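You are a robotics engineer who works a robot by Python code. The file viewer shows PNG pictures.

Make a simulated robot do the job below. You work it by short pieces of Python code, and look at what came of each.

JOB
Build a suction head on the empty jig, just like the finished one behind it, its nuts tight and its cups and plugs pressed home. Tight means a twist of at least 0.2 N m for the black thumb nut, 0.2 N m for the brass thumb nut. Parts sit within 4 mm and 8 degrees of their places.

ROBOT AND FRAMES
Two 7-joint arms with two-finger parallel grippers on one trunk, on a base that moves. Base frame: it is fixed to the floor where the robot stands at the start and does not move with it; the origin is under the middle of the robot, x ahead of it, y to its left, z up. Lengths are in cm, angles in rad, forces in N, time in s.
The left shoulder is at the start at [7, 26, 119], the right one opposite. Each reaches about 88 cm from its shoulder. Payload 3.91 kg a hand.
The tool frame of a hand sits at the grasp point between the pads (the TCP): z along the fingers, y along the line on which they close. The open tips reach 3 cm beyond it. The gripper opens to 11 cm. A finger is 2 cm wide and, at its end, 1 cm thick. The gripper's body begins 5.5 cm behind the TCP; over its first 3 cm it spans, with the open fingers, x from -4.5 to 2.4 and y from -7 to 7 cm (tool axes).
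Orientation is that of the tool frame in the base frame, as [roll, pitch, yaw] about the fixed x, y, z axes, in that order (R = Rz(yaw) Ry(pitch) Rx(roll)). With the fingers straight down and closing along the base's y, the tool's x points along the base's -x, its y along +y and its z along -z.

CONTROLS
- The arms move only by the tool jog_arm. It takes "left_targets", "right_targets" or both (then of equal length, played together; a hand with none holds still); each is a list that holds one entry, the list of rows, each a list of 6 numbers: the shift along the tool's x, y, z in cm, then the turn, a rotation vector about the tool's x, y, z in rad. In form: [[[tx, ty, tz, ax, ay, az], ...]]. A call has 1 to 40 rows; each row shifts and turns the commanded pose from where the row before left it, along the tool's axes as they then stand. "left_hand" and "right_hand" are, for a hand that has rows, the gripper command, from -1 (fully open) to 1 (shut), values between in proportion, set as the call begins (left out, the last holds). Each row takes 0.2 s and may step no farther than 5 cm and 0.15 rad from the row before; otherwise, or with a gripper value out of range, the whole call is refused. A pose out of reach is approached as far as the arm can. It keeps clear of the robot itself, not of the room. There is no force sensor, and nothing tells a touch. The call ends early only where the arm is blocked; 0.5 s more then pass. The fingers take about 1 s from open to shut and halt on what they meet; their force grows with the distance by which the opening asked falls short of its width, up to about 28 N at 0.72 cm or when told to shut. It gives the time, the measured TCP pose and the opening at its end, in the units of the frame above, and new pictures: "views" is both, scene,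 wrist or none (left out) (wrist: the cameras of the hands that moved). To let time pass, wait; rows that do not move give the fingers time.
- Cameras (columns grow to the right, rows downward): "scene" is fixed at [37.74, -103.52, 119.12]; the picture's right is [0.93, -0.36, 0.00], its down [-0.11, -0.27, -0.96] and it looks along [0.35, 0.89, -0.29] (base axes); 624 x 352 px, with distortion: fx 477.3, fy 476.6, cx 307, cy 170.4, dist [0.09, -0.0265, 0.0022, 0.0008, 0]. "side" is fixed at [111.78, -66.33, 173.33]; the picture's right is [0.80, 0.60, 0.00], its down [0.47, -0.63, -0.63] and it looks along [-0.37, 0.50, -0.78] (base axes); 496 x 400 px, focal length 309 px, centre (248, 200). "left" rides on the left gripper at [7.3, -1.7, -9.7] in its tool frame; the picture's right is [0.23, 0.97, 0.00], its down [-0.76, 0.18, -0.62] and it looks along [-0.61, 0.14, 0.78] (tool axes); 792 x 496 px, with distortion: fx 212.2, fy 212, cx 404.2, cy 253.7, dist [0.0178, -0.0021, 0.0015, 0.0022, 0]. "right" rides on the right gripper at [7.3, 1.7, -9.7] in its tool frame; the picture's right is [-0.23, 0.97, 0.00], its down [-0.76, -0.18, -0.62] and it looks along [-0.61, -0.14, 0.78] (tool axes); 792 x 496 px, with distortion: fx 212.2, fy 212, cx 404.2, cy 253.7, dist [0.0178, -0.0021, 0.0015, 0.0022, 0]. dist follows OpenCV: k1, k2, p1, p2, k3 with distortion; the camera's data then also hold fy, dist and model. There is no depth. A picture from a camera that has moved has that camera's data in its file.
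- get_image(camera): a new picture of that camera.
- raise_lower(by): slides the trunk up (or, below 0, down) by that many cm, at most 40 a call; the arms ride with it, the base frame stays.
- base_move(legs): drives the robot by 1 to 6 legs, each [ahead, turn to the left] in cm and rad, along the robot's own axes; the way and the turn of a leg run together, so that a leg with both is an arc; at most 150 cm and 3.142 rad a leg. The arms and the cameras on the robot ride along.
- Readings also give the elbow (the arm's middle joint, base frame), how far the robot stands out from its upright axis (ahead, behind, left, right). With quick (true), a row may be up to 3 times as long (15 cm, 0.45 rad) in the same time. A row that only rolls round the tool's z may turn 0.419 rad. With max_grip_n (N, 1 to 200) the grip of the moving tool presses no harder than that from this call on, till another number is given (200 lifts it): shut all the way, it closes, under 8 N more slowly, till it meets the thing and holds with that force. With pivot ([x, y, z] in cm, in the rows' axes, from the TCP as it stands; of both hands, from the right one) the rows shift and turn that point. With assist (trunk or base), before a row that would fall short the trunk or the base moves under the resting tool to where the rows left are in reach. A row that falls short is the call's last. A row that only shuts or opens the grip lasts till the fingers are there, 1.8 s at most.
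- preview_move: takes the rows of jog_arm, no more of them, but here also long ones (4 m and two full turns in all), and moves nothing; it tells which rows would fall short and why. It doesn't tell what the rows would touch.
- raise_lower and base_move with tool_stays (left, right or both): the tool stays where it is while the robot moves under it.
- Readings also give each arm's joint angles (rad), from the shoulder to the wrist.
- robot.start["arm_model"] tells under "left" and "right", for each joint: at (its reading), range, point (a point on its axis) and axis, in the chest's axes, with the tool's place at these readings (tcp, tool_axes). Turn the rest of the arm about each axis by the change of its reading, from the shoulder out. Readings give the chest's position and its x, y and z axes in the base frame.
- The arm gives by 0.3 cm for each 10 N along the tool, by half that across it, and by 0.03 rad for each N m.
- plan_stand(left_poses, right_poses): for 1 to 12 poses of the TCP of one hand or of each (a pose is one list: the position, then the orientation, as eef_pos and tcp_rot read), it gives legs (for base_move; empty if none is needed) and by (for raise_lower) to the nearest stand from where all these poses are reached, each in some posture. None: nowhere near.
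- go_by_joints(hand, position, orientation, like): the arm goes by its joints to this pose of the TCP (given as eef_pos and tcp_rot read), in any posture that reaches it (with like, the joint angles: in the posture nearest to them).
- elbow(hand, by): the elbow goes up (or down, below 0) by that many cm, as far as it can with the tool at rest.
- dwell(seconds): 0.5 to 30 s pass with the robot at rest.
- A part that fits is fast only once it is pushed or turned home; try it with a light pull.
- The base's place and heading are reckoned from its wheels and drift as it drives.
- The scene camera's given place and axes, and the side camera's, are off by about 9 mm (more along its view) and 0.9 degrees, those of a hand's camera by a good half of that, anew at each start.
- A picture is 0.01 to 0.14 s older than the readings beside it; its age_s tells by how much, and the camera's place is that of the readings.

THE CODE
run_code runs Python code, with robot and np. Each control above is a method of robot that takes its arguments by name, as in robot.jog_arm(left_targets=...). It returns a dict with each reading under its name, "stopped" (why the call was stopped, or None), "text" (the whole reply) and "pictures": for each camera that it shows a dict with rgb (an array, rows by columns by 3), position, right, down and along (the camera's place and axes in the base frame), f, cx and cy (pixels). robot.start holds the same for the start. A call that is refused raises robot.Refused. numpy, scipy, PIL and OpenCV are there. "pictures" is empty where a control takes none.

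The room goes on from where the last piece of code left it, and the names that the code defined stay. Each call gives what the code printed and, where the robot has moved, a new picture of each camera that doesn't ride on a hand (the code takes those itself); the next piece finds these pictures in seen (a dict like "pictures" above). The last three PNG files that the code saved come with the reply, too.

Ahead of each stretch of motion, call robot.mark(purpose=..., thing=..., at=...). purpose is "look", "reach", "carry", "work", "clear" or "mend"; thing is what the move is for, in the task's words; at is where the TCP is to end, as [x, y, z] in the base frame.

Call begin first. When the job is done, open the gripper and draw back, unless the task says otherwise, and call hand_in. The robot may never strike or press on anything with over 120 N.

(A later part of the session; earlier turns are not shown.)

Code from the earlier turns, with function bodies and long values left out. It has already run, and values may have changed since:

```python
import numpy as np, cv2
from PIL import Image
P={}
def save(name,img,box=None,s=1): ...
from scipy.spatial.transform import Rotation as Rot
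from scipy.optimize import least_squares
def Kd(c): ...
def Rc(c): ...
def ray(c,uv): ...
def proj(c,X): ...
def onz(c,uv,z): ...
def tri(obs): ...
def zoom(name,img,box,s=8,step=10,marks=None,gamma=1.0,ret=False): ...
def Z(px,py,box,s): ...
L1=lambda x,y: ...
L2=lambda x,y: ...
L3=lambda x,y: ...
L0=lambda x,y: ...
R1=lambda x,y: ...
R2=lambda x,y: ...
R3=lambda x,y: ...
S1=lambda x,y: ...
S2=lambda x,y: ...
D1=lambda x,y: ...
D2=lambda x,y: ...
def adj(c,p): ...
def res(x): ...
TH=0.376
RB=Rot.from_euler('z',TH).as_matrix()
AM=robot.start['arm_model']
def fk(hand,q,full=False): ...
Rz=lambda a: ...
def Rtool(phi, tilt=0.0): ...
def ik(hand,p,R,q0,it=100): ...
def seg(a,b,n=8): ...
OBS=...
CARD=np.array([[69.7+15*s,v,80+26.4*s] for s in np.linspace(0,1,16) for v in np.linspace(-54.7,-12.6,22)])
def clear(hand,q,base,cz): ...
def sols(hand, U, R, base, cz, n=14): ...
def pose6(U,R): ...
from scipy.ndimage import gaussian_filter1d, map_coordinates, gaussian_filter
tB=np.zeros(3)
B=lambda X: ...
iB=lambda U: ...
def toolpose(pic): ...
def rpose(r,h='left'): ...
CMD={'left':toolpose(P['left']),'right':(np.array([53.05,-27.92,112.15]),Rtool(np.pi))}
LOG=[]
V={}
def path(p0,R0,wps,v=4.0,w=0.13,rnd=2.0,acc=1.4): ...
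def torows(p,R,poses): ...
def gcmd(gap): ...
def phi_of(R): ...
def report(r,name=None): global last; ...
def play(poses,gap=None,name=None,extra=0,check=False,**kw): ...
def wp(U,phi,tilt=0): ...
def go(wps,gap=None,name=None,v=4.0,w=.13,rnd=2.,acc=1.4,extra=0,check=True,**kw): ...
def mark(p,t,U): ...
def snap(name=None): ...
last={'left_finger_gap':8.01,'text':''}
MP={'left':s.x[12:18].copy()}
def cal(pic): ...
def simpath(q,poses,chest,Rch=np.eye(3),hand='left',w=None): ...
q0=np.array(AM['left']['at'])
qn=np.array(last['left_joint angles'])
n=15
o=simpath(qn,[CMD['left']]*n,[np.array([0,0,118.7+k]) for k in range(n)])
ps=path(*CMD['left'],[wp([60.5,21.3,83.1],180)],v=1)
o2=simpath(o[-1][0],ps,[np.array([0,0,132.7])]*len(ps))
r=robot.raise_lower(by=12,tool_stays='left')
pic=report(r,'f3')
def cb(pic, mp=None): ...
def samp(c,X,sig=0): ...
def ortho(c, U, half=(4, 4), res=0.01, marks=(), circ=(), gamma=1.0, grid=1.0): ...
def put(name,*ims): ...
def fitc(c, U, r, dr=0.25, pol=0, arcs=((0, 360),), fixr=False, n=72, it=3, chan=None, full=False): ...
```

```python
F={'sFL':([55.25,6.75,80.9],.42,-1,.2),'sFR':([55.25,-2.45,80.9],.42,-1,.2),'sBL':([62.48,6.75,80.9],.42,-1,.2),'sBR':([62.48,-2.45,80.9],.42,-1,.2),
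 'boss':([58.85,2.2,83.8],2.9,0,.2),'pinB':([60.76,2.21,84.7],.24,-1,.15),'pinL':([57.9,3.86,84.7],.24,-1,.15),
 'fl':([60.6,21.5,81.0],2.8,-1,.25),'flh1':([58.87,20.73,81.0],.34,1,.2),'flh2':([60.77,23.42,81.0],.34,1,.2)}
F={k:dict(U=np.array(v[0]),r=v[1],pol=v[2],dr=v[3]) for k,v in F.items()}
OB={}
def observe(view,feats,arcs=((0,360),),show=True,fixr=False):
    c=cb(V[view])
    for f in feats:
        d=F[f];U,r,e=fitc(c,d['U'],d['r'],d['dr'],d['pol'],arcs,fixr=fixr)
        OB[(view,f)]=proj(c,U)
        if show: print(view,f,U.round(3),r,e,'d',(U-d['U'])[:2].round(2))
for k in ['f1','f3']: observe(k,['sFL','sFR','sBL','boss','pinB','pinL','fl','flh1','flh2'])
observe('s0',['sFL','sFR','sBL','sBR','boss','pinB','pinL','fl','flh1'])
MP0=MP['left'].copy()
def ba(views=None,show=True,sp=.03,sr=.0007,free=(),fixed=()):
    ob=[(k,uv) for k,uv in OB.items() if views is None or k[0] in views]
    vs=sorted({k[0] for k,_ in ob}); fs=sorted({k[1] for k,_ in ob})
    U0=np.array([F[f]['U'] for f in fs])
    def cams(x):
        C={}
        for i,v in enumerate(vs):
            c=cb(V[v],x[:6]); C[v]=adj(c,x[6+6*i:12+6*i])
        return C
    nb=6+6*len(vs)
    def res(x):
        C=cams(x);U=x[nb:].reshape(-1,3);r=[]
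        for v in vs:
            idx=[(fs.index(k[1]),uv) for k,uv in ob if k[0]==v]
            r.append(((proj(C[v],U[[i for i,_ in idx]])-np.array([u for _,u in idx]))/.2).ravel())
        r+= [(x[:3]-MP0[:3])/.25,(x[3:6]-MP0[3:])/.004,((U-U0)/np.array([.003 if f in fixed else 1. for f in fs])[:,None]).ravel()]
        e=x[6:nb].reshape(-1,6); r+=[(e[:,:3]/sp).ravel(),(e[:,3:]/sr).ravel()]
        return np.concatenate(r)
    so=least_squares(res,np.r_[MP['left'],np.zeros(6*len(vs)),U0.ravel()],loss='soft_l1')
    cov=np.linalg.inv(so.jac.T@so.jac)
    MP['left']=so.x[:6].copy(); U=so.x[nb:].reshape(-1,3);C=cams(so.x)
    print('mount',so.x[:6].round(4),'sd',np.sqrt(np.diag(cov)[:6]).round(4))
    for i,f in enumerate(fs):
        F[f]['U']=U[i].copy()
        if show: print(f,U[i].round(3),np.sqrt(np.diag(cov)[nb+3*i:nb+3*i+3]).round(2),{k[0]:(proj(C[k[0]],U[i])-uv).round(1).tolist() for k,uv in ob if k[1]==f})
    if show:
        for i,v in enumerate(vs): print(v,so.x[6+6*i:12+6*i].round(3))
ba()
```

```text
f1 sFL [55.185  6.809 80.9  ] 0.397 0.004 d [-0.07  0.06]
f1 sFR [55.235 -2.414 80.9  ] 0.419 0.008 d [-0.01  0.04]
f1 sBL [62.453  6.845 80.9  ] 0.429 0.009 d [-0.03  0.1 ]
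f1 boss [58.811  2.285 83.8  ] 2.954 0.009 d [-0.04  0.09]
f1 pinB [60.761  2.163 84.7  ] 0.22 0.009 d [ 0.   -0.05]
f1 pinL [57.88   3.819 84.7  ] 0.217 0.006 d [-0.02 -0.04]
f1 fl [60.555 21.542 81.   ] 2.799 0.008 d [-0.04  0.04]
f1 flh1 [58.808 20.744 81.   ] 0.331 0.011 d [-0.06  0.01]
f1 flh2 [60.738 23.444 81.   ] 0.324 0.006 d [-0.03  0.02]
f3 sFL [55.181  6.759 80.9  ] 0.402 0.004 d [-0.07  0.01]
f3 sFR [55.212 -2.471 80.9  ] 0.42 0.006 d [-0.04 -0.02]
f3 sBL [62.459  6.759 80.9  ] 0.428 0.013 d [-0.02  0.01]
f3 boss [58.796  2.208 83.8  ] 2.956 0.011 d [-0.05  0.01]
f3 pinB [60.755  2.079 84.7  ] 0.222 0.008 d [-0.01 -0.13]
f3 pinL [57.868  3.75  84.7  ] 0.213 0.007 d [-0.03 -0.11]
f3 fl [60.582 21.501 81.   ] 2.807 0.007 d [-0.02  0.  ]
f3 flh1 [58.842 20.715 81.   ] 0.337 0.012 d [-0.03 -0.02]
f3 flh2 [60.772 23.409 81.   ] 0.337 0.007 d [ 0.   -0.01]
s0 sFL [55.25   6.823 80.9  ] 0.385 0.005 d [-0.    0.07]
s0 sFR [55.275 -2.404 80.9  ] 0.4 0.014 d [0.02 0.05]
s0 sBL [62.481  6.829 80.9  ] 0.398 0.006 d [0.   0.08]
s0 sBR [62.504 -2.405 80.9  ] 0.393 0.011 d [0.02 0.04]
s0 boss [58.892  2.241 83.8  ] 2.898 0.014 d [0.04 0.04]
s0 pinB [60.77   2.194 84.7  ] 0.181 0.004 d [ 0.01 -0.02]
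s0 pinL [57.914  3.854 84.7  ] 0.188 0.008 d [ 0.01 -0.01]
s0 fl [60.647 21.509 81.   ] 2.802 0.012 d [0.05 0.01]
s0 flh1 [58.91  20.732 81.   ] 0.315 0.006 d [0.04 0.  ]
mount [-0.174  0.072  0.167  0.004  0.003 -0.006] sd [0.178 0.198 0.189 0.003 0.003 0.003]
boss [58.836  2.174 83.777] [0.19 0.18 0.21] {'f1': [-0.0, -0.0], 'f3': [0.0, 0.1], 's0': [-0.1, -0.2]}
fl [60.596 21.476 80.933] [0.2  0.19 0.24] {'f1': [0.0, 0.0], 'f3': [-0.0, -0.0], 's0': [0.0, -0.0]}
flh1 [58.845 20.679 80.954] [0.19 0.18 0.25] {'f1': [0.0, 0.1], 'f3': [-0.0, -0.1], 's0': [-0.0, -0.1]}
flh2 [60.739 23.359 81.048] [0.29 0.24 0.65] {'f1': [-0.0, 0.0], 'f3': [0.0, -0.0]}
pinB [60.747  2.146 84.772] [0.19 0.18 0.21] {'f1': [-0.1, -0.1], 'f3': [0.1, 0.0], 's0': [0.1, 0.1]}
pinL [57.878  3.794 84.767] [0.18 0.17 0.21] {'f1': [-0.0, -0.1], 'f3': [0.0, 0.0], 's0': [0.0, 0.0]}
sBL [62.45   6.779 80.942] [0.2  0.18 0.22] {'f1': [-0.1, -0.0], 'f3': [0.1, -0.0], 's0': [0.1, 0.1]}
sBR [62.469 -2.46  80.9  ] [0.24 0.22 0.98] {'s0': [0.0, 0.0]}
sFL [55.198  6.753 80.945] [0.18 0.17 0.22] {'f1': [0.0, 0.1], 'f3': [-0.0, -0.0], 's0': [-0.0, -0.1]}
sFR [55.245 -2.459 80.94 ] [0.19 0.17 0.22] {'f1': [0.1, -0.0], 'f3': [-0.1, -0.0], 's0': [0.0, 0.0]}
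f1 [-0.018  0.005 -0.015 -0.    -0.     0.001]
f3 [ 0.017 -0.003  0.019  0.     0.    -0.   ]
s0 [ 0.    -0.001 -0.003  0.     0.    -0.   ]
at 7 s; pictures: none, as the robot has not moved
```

```python
def tb(pic):
    p,R=pic['tp']; return (p-pic['tB'])@pic['RB'], pic['RB'].T@R
def ct(pic):
    # calibrated camera in tool axes
    p,R=pic['tp']; d=adj(pic,MP['left']); d['position']=(d['position']-p)@R
    for k in ['right','down','along']: d[k]=d[k]@R
    return d
c=ct(V['f3']);g=V['f3']['gap']/2
pts=[[x,sy*(g+t),3] for x in (-1,1) for sy in (-1,1) for t in (0,1)]
a=zoom('',V['f3'],(295,185,365,255),s=11,marks=proj(c,pts),ret=True,gamma=.7)
b=zoom('',V['f3'],(445,215,515,285),s=11,marks=proj(c,pts),ret=True,gamma=.7)
put('l.png',a,b)
put('r.png',ortho(cb(V['f3']),[58.9,7.5,80.7],(6,2),.015,gamma=.6),ortho(cb(V['f3']),[58.9,7.5,79.75],(6,2),.015,gamma=.6),ortho(cb(V['s0']),[58.9,7.5,80.7],(6,2),.015,gamma=.6))
```

```text
at 7 s; pictures: l.png, r.png
```

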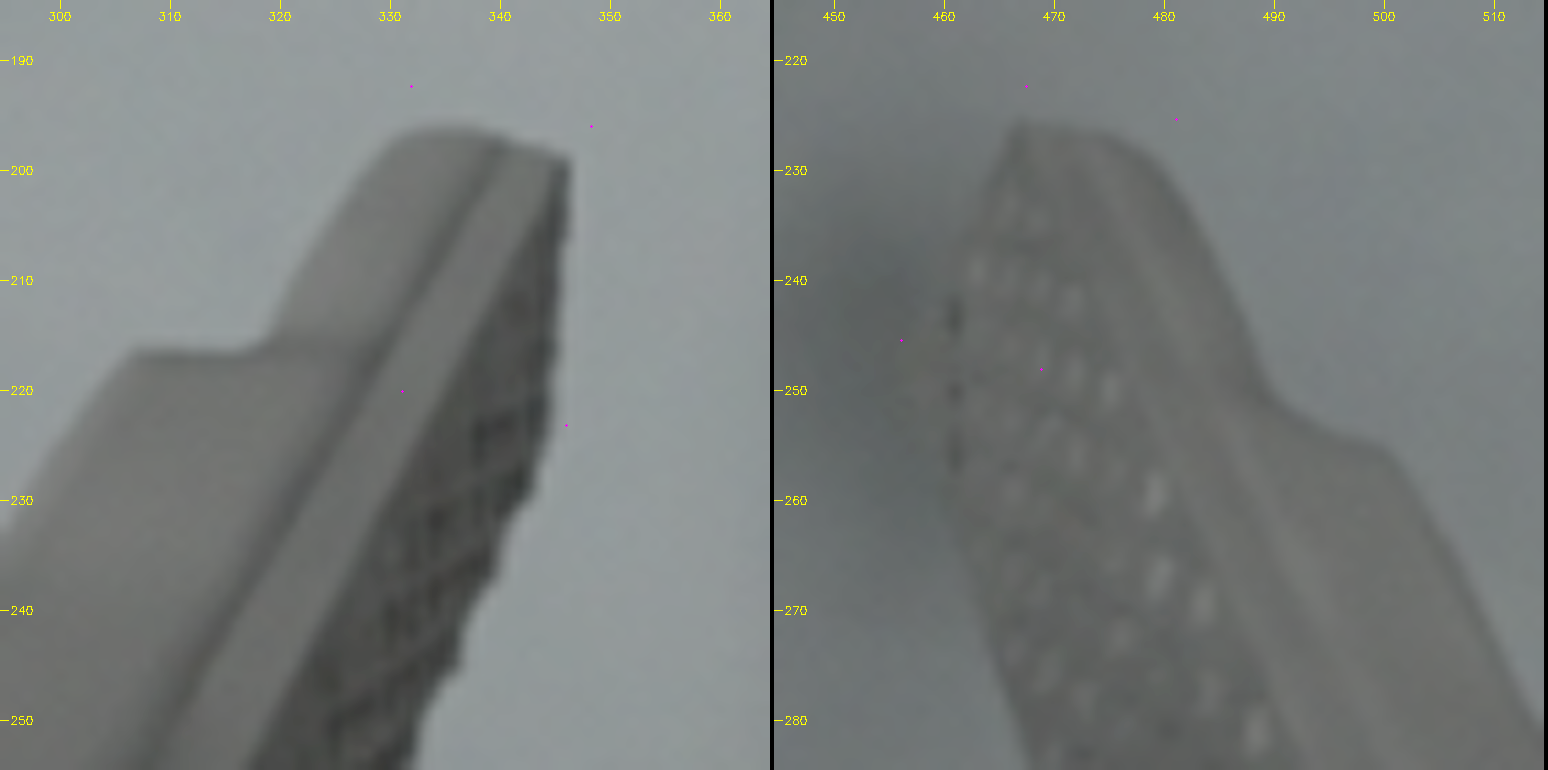

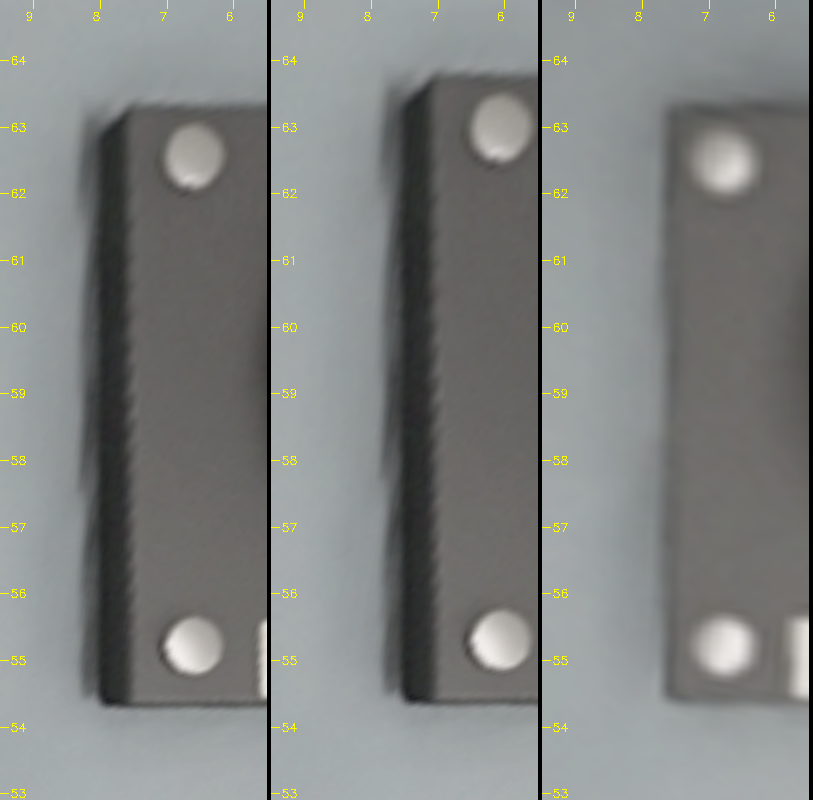

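```python
def armclear(q,cpos,Rch):
    t,Rt,pts,ax=fk('left',q,True); pts=B(pts@Rch.T+cpos)
    S=[(p,6.) for p in seg(pts[1],pts[3])]+[(p,5.) for p in seg(pts[3],pts[4])]+[(p,4.8) for p in seg(pts[4],pts[5],3)]
    Pp=np.array([s[0] for s in S]);r=np.array([s[1] for s in S])
    # hand: body, motor, camera, fingers
    tc=B(Rch@t+cpos);Rw=RB.T@Rch@Rt
    H=np.array([[x,y,z] for x in (-2.2,2.4) for y in (-6.2,-3,0,3,6.2) for z in (-5.5,-10)]+[[-4.5,y,z] for y in (-2.3,2.3) for z in (-5.5,-10)]+[[9.3,y,z] for y in (-4,.5) for z in (-8,-12)]+[[0,y,z] for y in (-2,2) for z in (0,3)])@Rw.T+tc
    Pp=np.r_[Pp,H];r=np.r_[r,np.zeros(len(H))]
    OP=np.array([p for p,_ in OBS]);OR=np.array([rr for _,rr in OBS])
    toy=(np.linalg.norm(Pp[:,None]-OP[None],axis=2)-r[:,None]-OR[None]).min()
    card=(np.linalg.norm(Pp[:,None]-CARD[None],axis=2).min(1)-r).min()
    return np.array([toy,card,(91.5-Pp[:,0]-r).min(),(45.5-Pp[:,1]-r).min()]),pts[3]
CARD=np.array([[69.7+15*s,v,80+26.4*s] for s in np.linspace(0,1,40) for v in np.linspace(-54.7,-12.6,43)])
def sim(poses,q=None,cpos=None,Rch=None,p0=None,show=True):
    q=np.array(last['left_joint angles']) if q is None else q
    cpos=np.array(last['chest position']) if cpos is None else cpos
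    Rch=np.array(last['chest axes']).T if Rch is None else Rch
    mn=np.full(4,99.);prev=CMD['left'] if p0 is None else p0;rg=np.array(AM['left']['range']);lim=np.full(7,9.);ok=True;mdq=0
    for p,R in poses:
        qa=q
        for f in (.34,.67,1):
            pp=prev[0]+(p-prev[0])*f;RR=prev[1]@Rot.from_rotvec(Rot.from_matrix(prev[1].T@R).as_rotvec()*f).as_matrix()
            q2=ik('left',Rch.T@(pp-cpos),Rch.T@RR,q,60)
            if q2 is None: ok=False
            else: q=q2
        mdq=max(mdq,np.abs(q-qa)[:6].max())
        prev=(p,R);cl,e=armclear(q,cpos,Rch);mn=np.minimum(mn,cl);lim=np.minimum(lim,np.minimum(q-rg[:,0],rg[:,1]-q))
    if show: print('sim ok' if ok else 'SIM FAIL','clear toy,card,back,side',mn.round(1),'q',q.round(2),'elbow',e.round(0),'limit margin',lim.round(2),'dq',round(mdq,2))
    return ok,mn,q
def go(wps,gap=None,name=None,v=4.0,w=.13,rnd=2.,acc=1.4,extra=0,check=True,mincl=.5,**kw):
    ps=path(*CMD['left'],wps,v,w,rnd,acc)
    if check:
        ok,mn,q=sim(ps)
        if not ok or mn.min()<mincl: raise RuntimeError('clearance')
    return play(ps,gap,name,extra,check,**kw)
def grip(gap,name=None,**kw): return play([],gap,name,extra=1,**kw)
mark('reach','flange',[60.6,21.48,83.1])
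pic=go([wp([60.6,21.48,87],180),wp([60.6,21.48,83.1],180)],name='f4',v=2.5,acc=1.,rnd=1.5)
p,R=tb(pic)
print(fitc(cb(pic),F['fl']['U'],2.8,.3,-1))
save('l.png',pic,(250,120,570,340),s=4)
```

```text
sim ok clear toy,card,back,side [87.5 29.7 25.7  2.7] q [ 1.49  0.8  -2.29  1.54 -0.8  -0.03  2.69] elbow [ 51.  35. 126.] limit margin [1.3  1.21 0.28 0.81 0.51 1.97 0.23] dq 0.05
[f4] t=8.1 stop=None tcp=[60.43 21.34 83.  ] phi=179.9 err=[-0.17 -0.14 -0.1 ] rerr=[-0.003  0.002 -0.001] read-err=[0.08 0.07 0.03] gap=8.01 q=[ 1.37  0.85 -2.06  1.51 -0.92 -0.09  2.61] elbow=[ 50.  37. 124.] cz=130.8
(array([60.552, 21.31 , 80.933]), np.float64(2.82), 0.007)
at 8 s; pictures: scene, side, l.png
```

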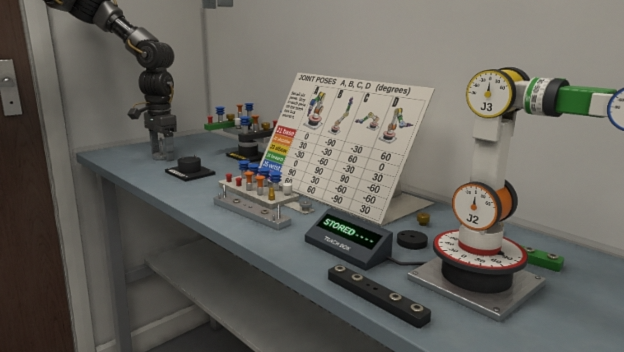

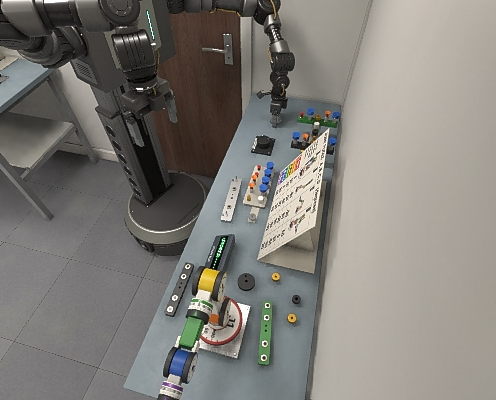

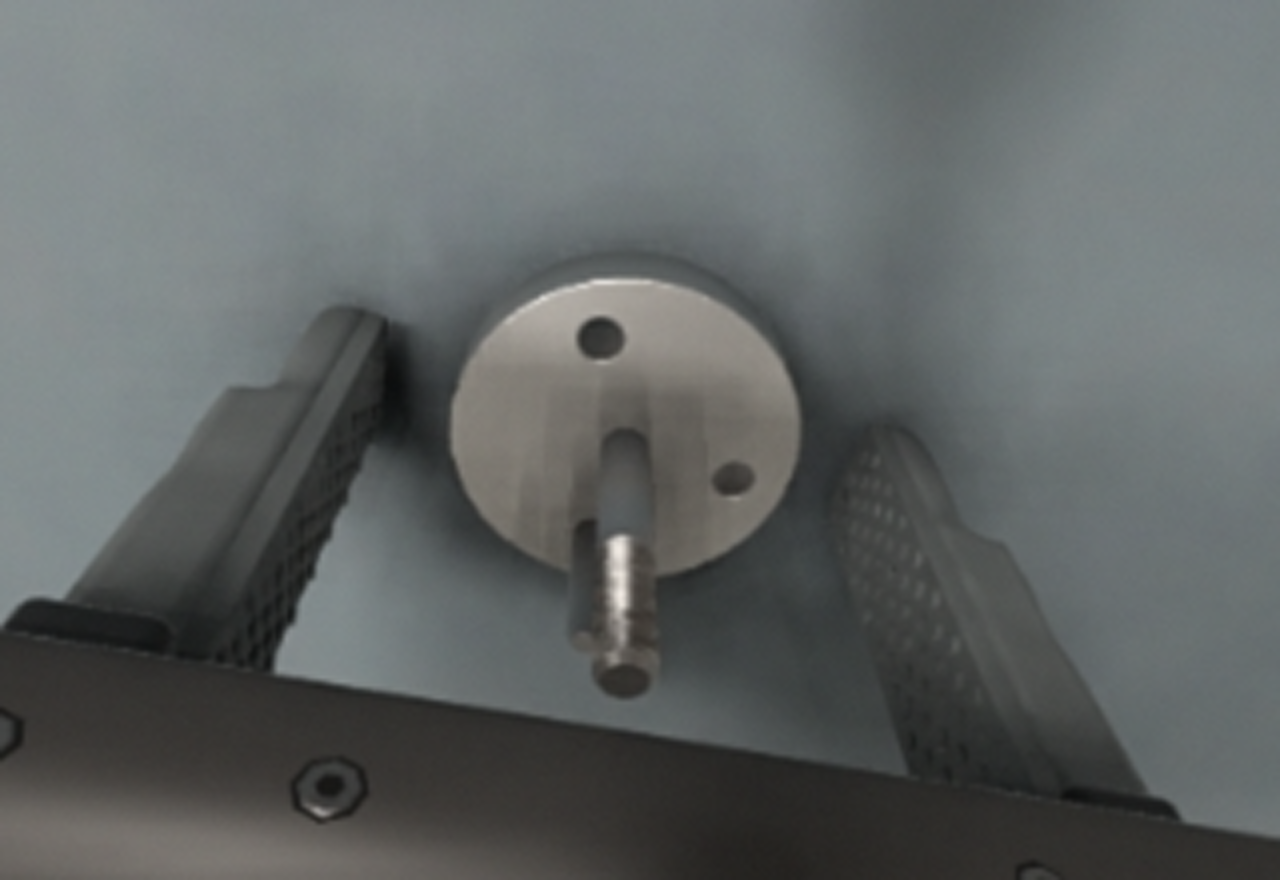

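```python
pic=grip(0,'f5')
c=ct(pic)
for k in ['f4','f5']:
    c=ct(V[k]); print(k,fitc(c,[-.1,0,2.1],2.8,.3,-1,arcs=((-60,60),(120,150),(210,240))),fitc(c,[1.65,-.8,2.1],.33,.2,1),fitc(c,[-.25,1.9,2.1],.33,.2,1))
save('l.png',pic,(250,120,570,340),s=4)
```

```text
[f5] t=9.3 stop=None tcp=[60.4  21.45 83.19] phi=179.9 err=[-0.2  -0.03  0.09] rerr=[-0.003  0.001 -0.002] read-err=[ 0.09 -0.   -0.05] gap=5.54 q=[ 1.37  0.85 -2.06  1.51 -0.92 -0.09  2.61] elbow=[ 50.  37. 124.] cz=130.8
f4 (array([-0.145, -0.025,  2.1  ]), np.float64(2.833), 0.006) (array([ 1.629, -0.825,  2.1  ]), np.float64(0.348), 0.005) (array([-0.318,  1.895,  2.1  ]), np.float64(0.344), 0.008)
f5 (array([-0.088, -0.027,  2.1  ]), np.float64(2.818), 0.007) (array([ 1.671, -0.816,  2.1  ]), np.float64(0.343), 0.005) (array([-0.26 ,  1.877,  2.1  ]), np.float64(0.344), 0.01)
at 9 s; pictures: scene, side, l.png
```

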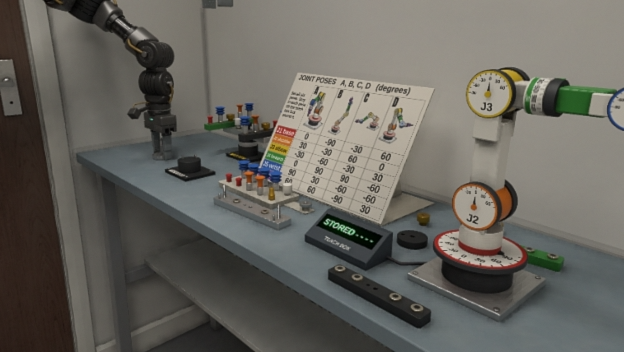

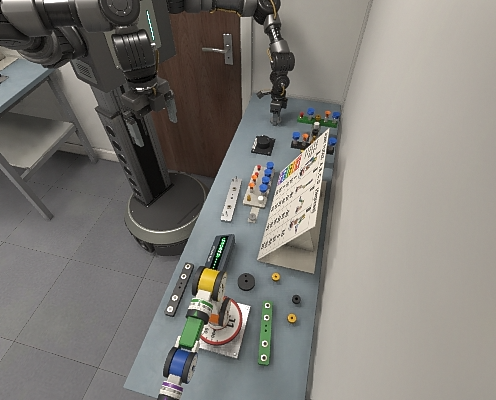

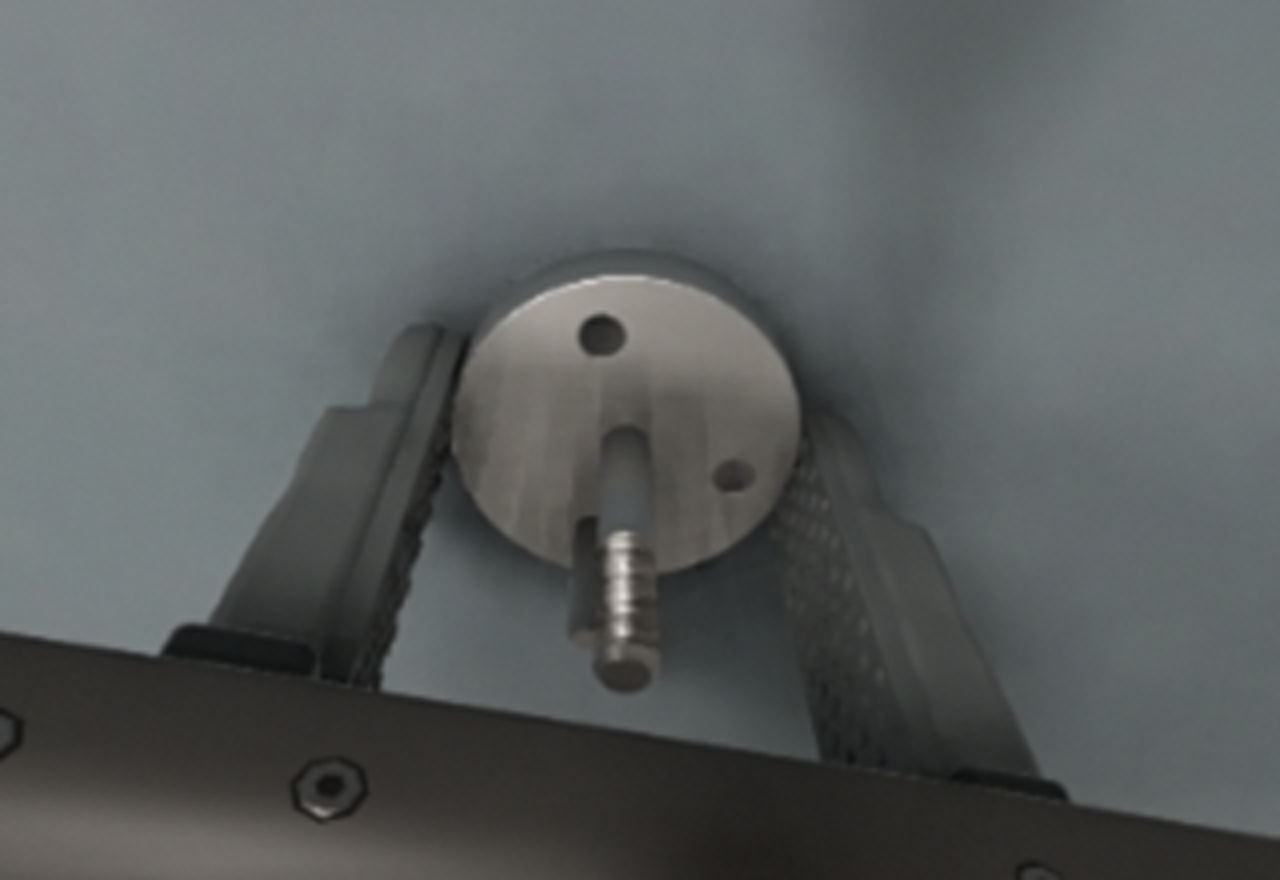

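```python
mark('carry','flange onto the jig',[58.86,2.27,87.0])
pic=go([wp([60.4,20.5,89.5],176),wp([58.86,2.27,90.5],95.4),wp([58.86,2.27,88.7],95.4)],name='f6',rnd=2.)
c=ct(pic); print(fitc(c,[-.1,0,2.1],2.8,.3,-1,arcs=((-60,60),(120,150),(210,240))),fitc(c,[1.65,-.8,2.1],.33,.2,1),fitc(c,[-.25,1.9,2.1],.33,.2,1))
save('r.png',pic,s=2)
save('l.png',pic,(250,60,570,340),s=4)
```

```text
sim ok clear toy,card,back,side [71.  17.2 25.3  1.9] q [ 1.56  0.42 -2.16  1.52 -0.97  0.01  1.58] elbow [ 54.  21. 129.] limit margin [1.38 0.83 0.4  0.86 0.41 1.92 0.39] dq 0.06
[f6] t=12.9 stop=None tcp=[58.74  2.35 88.83] phi=95.4 err=[-0.12  0.08  0.13] rerr=[-0.006 -0.    -0.   ] read-err=[-0.08 -0.1  -0.14] gap=5.54 q=[ 1.56  0.43 -2.16  1.54 -0.97  0.01  1.59] elbow=[ 54.  21. 128.] cz=130.65
(array([-0.084, -0.015,  2.1  ]), np.float64(2.799), 0.005) (array([ 1.655, -0.814,  2.1  ]), np.float64(0.349), 0.005) (array([-0.267,  1.876,  2.1  ]), np.float64(0.34), 0.007)
at 13 s; pictures: scene, side, r.png, l.png
```

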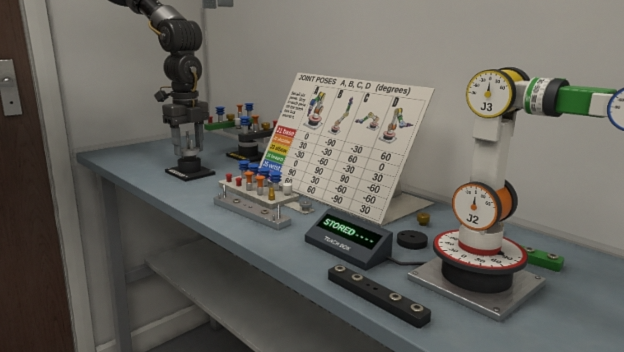

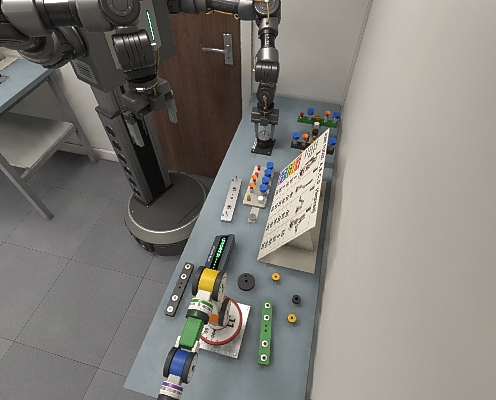

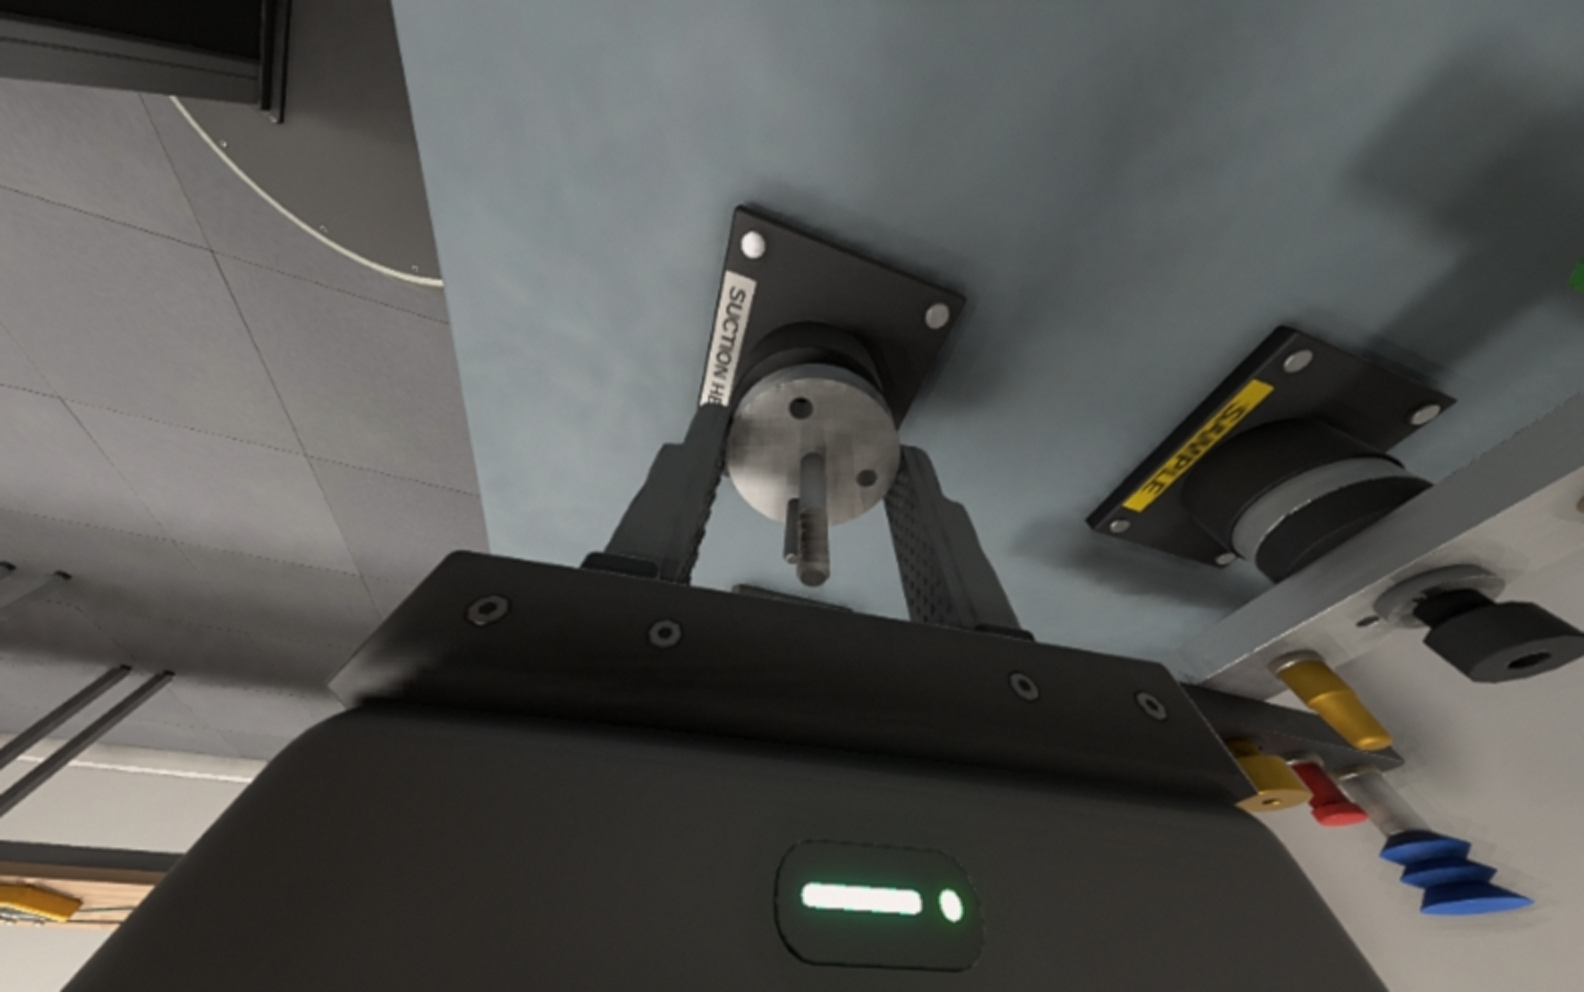

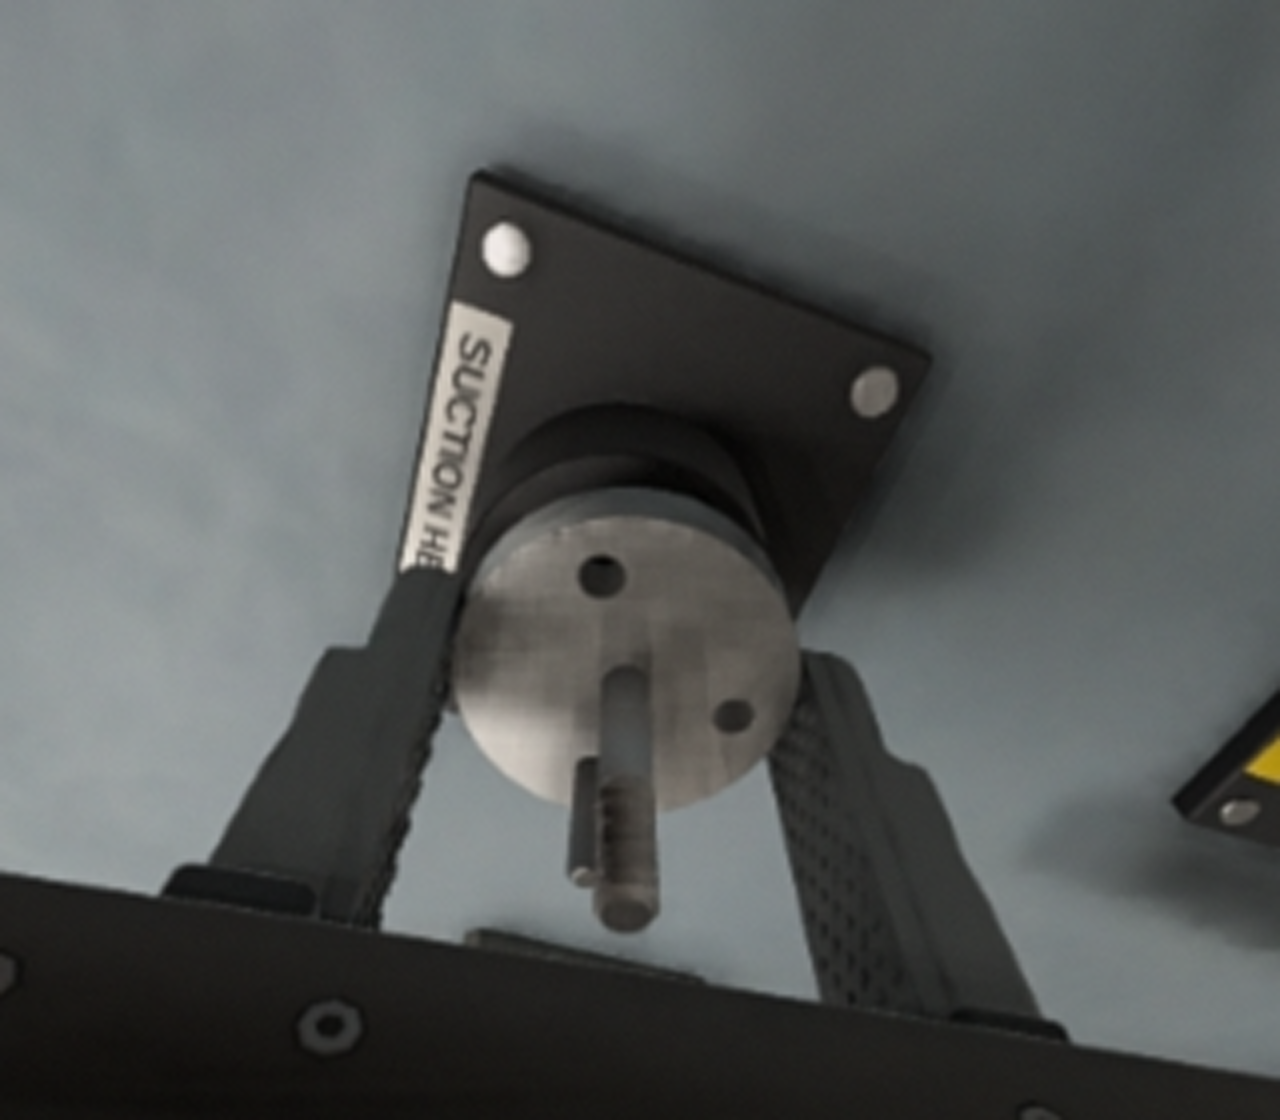

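```python
zoom('l.png',V['f6'],(600,220,792,470),s=5,gamma=.7,step=20)
zoom('r.png',V['f3'],(0,260,200,410),s=7,gamma=.6,step=20)
F['tFL']=dict(U=np.array([76.72,9.8,80.93]),r=.4,pol=-1,dr=.25);F['tBL']=dict(U=np.array([83.95,9.8,80.93]),r=.4,pol=-1,dr=.25);F['tFR']=dict(U=np.array([76.72,.6,80.93]),r=.4,pol=-1,dr=.25)
observe('f6',['sFL','sBL','tFL','tBL','tFR'])
observe('f6',['boss'],arcs=((60,150),),fixr=True)
observe('s0',['tFL','tFR']);observe('f3',['tFR']);observe('f1',['tFR'])
observe('f4',['fl','flh1','flh2'])
put('s.png',ortho(cb(V['f6']),[58.9,2.2,83.78],(4,5),.012,gamma=.5,circ=[(F['boss']['U'],2.9)]),ortho(cb(V['f6']),[80.3,5.2,80.93],(6,6),.02,gamma=.5,marks=[F[k]['U'] for k in ['tFL','tBL','tFR']]))
```

```text
f6 sFL [54.983  6.598 80.945] 0.392 0.006 d [-0.22 -0.15]
f6 sBL [62.293  6.62  80.942] 0.437 0.005 d [-0.16 -0.16]
f6 tFL [76.838  9.694 80.93 ] 0.445 0.008 d [ 0.12 -0.11]
f6 tBL [84.195  9.719 80.93 ] 0.444 0.007 d [ 0.24 -0.08]
f6 tFR [76.884  0.325 80.93 ] 0.436 0.013 d [ 0.16 -0.27]
f6 boss [58.665  2.079 83.777] 2.9 0.014 d [-0.17 -0.09]
s0 tFL [76.792  9.803 80.93 ] 0.442 0.023 d [0.07 0.  ]
s0 tFR [76.785  0.563 80.93 ] 0.437 0.014 d [ 0.07 -0.04]
f3 tFR [76.872  0.498 80.93 ] 0.432 0.02 d [ 0.15 -0.1 ]
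f1 tFR [76.822  0.635 80.93 ] 0.433 0.014 d [0.1  0.04]
f4 fl [60.552 21.31  80.933] 2.82 0.006 d [-0.04 -0.17]
f4 flh1 [58.778 20.509 80.954] 0.346 0.005 d [-0.07 -0.17]
f4 flh2 [60.655 23.182 81.048] 0.339 0.008 d [-0.08 -0.18]
at 13 s; pictures: l.png, r.png, s.png
```

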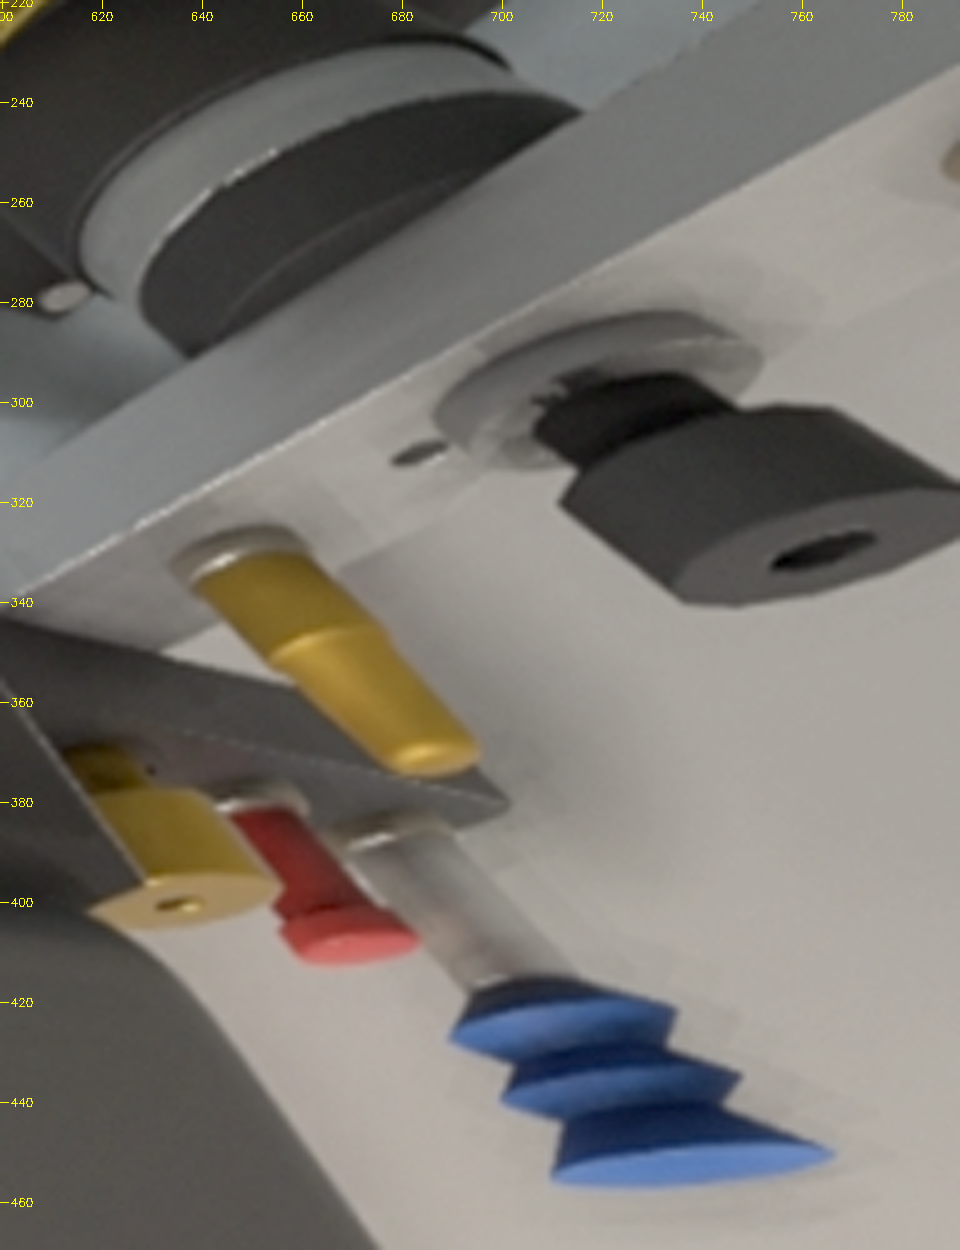

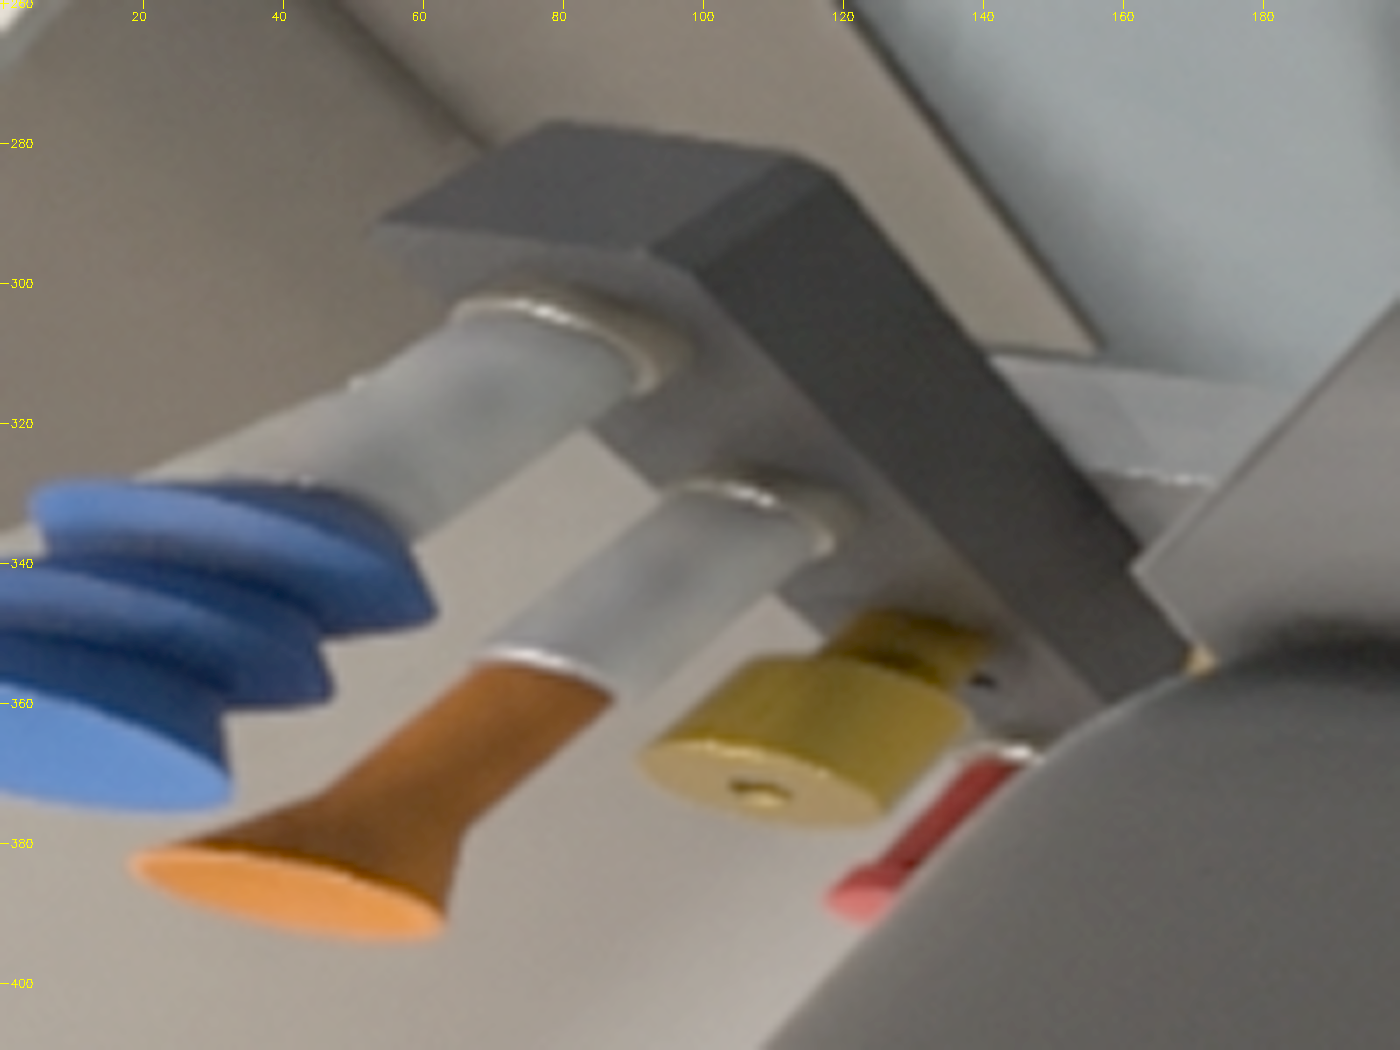

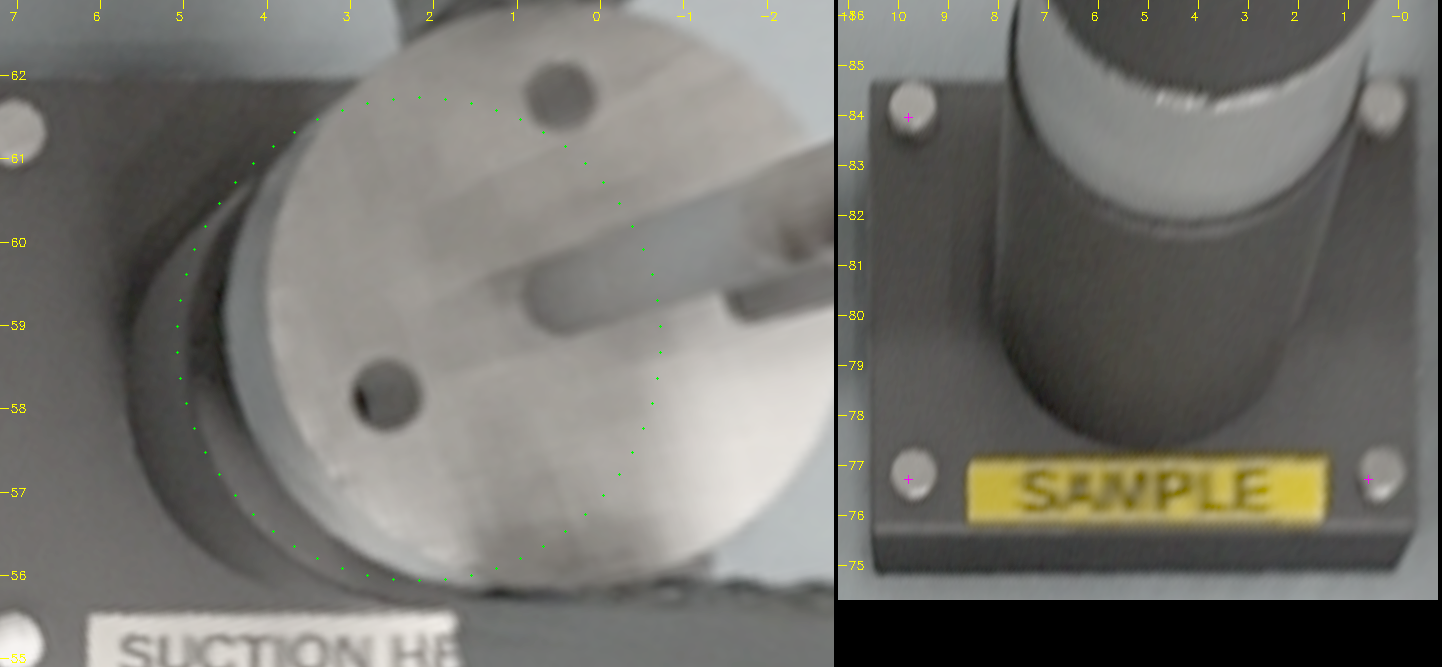

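```python
for (a,b,c_) in LOG:
    print('read-cmd',(RB.T@(a[0]-c_[0])).round(2),(RB.T@Rot.from_matrix(a[1]@c_[1].T).as_rotvec()).round(4),'cam-cmd',(RB.T@(b[0]-c_[0])).round(2),(RB.T@Rot.from_matrix(b[1]@c_[1].T).as_rotvec()).round(4))
ba(sp=.07,sr=.0015)
def pnp(pic,obs,sp=.08,sr=.002,show=True):
    # refine one picture's pose on known features; gives camera and tool pose in bench axes
    c=cb(pic);U=np.array([u for u,_ in obs]);uv=np.array([x for _,x in obs])
    so=least_squares(lambda x:np.r_[((proj(adj(c,x),U)-uv)/.15).ravel(),x[:3]/sp,x[3:]/sr],np.zeros(6),loss='soft_l1')
    c2=adj(c,so.x);k=ct(pic);R=Rc(c2)@Rc(k).T;p=c2['position']-R@k['position']
    if show: print('pnp',so.x.round(3),'res',(proj(c2,U)-uv).round(1).tolist(),'tool',p.round(3),'phi',round(np.degrees(np.arctan2(R[1,0],R[0,0])),2),'z axis',R[:,2].round(4))
    return c2,p,R
def obsof(v): return [(F[k[1]]['U'],uv) for k,uv in OB.items() if k[0]==v]
c2,p,R=pnp(V['f6'],obsof('f6'))
k=ct(V['f6'])
for z in [2.0,2.1,2.2]:
    a=fitc(k,[-.1,0,z],2.8,.3,-1,arcs=((-60,60),(120,150),(210,240)));h1=fitc(k,[1.65,-.8,z],.33,.2,1)[0];h2=fitc(k,[-.25,1.9,z],.33,.2,1)[0]
    print(z,a,'centre',(p+R@a[0]-F['boss']['U']).round(3),'h1',(p+R@h1-F['pinL']['U']).round(3),'h2',(p+R@h2-F['pinB']['U']).round(3),np.linalg.norm(h1-h2),np.linalg.norm(F['pinL']['U']-F['pinB']['U']))
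```

```text
read-cmd [ 0.04 -0.42  0.13] [ 0.007  0.002 -0.004] cam-cmd [ 0.07 -0.43  0.09] [ 0.007  0.002 -0.004]
read-cmd [-0.11 -1.12 -0.12] [0.003 0.005 0.002] cam-cmd [-0.06 -1.18 -0.1 ] [0.002 0.004 0.002]
read-cmd [-0.1   0.06 -0.06] [-0.001  0.003 -0.004] cam-cmd [-0.04 -0.   -0.04] [ 0.     0.    -0.002]
read-cmd [-0.09 -0.06 -0.07] [-0.005  0.002  0.002] cam-cmd [-0.17 -0.14 -0.1 ] [-0.003  0.002 -0.001]
read-cmd [-0.11 -0.03  0.04] [-0.005  0.002  0.002] cam-cmd [-0.2  -0.03  0.09] [-0.003  0.001 -0.002]
read-cmd [-0.2  -0.02 -0.01] [-0.005  0.     0.001] cam-cmd [-0.12  0.08  0.13] [-0.006 -0.    -0.   ]
mount [-0.032 -0.004  0.151  0.006 -0.001 -0.009] sd [0.076 0.149 0.163 0.004 0.004 0.004]
boss [58.662  2.239 83.886] [0.09 0.09 0.2 ] {'f1': [0.0, 0.0], 'f3': [0.1, 0.1], 's0': [0.1, -0.3], 'f6': [-0.5, 0.6]}
fl [60.409 21.428 81.009] [0.1  0.1  0.22] {'f1': [0.0, 0.0], 'f3': [-0.0, 0.1], 's0': [0.0, -0.0], 'f4': [-0.0, -0.0]}
flh1 [58.673 20.64  80.999] [0.09 0.09 0.23] {'f1': [0.1, 0.0], 'f3': [-0.0, -0.1], 's0': [-0.1, -0.1], 'f4': [0.0, 0.1]}
flh2 [60.6   23.328 80.974] [0.11 0.11 0.24] {'f1': [0.0, -0.0], 'f3': [-0.0, 0.0], 'f4': [0.0, 0.0]}
pinB [60.578  2.181 84.843] [0.09 0.09 0.2 ] {'f1': [-0.0, -0.0], 'f3': [0.0, -0.0], 's0': [0.0, 0.1]}
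pinL [57.72   3.825 84.831] [0.08 0.08 0.2 ] {'f1': [0.0, -0.0], 'f3': [-0.0, 0.0], 's0': [0.0, 0.0]}
sBL [62.28   6.773 80.987] [0.09 0.09 0.21] {'f1': [-0.1, -0.1], 'f3': [0.1, -0.0], 's0': [-0.0, 0.2], 'f6': [0.0, -0.1]}
sBR [62.313 -2.442 80.875] [0.18 0.16 0.98] {'s0': [0.0, 0.0]}
sFL [55.041  6.755 81.   ] [0.08 0.07 0.21] {'f1': [0.0, -0.0], 'f3': [-0.0, -0.1], 's0': [-0.1, -0.0], 'f6': [0.3, -0.1]}
sFR [55.083 -2.43  81.048] [0.1  0.09 0.21] {'f1': [0.0, 0.0], 'f3': [-0.0, -0.0], 's0': [-0.0, -0.0]}
tBL [83.942  9.833 80.918] [0.85 0.17 0.56] {'f6': [-0.0, 0.0]}
tFL [76.514  9.808 81.082] [0.14 0.14 0.22] {'f6': [-0.0, 0.0], 's0': [0.1, 0.0]}
tFR [76.583  0.6   81.034] [0.15 0.15 0.21] {'f6': [0.0, -0.1], 's0': [0.0, 0.2], 'f3': [-0.0, -0.0], 'f1': [-0.1, -0.0]}
f1 [-0.061 -0.027 -0.021 -0.001 -0.001  0.001]
f3 [-0.022 -0.022  0.016  0.001 -0.    -0.   ]
f4 [ 0.054  0.051  0.016 -0.     0.     0.   ]
f6 [ 0.009 -0.006  0.015  0.001 -0.    -0.   ]
s0 [ 0.023  0.006 -0.028 -0.     0.001 -0.001]
pnp [ 0.01   0.001  0.018  0.001 -0.    -0.   ] res [[0.3, -0.0], [0.0, -0.1], [-0.0, 0.0], [0.0, 0.0], [0.0, -0.1], [-0.5, 0.6]] tool [58.747  2.346 88.813] phi 95.39 z axis [-0.    -0.005 -1.   ]
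2.0 (array([0.118, 0.031, 2.   ]), np.float64(2.766), 0.005) centre [0.105 0.217 2.926] h1 [0.098 0.268 1.973] h2 [0.057 0.278 1.969] 3.256572504122985 3.2972829978722924
2.1 (array([0.057, 0.046, 2.1  ]), np.float64(2.79), 0.005) centre [0.126 0.157 2.826] h1 [0.11  0.223 1.873] h2 [0.094 0.219 1.869] 3.2845739431889505 3.2972829978722924
2.2 (array([-0.004,  0.061,  2.2  ]), np.float64(2.813), 0.005) centre [0.146 0.098 2.727] h1 [0.123 0.177 1.774] h2 [0.13 0.16 1.77] 3.3125756945411893 3.2972829978722924
at 13 s; pictures: none, as the robot has not moved
```

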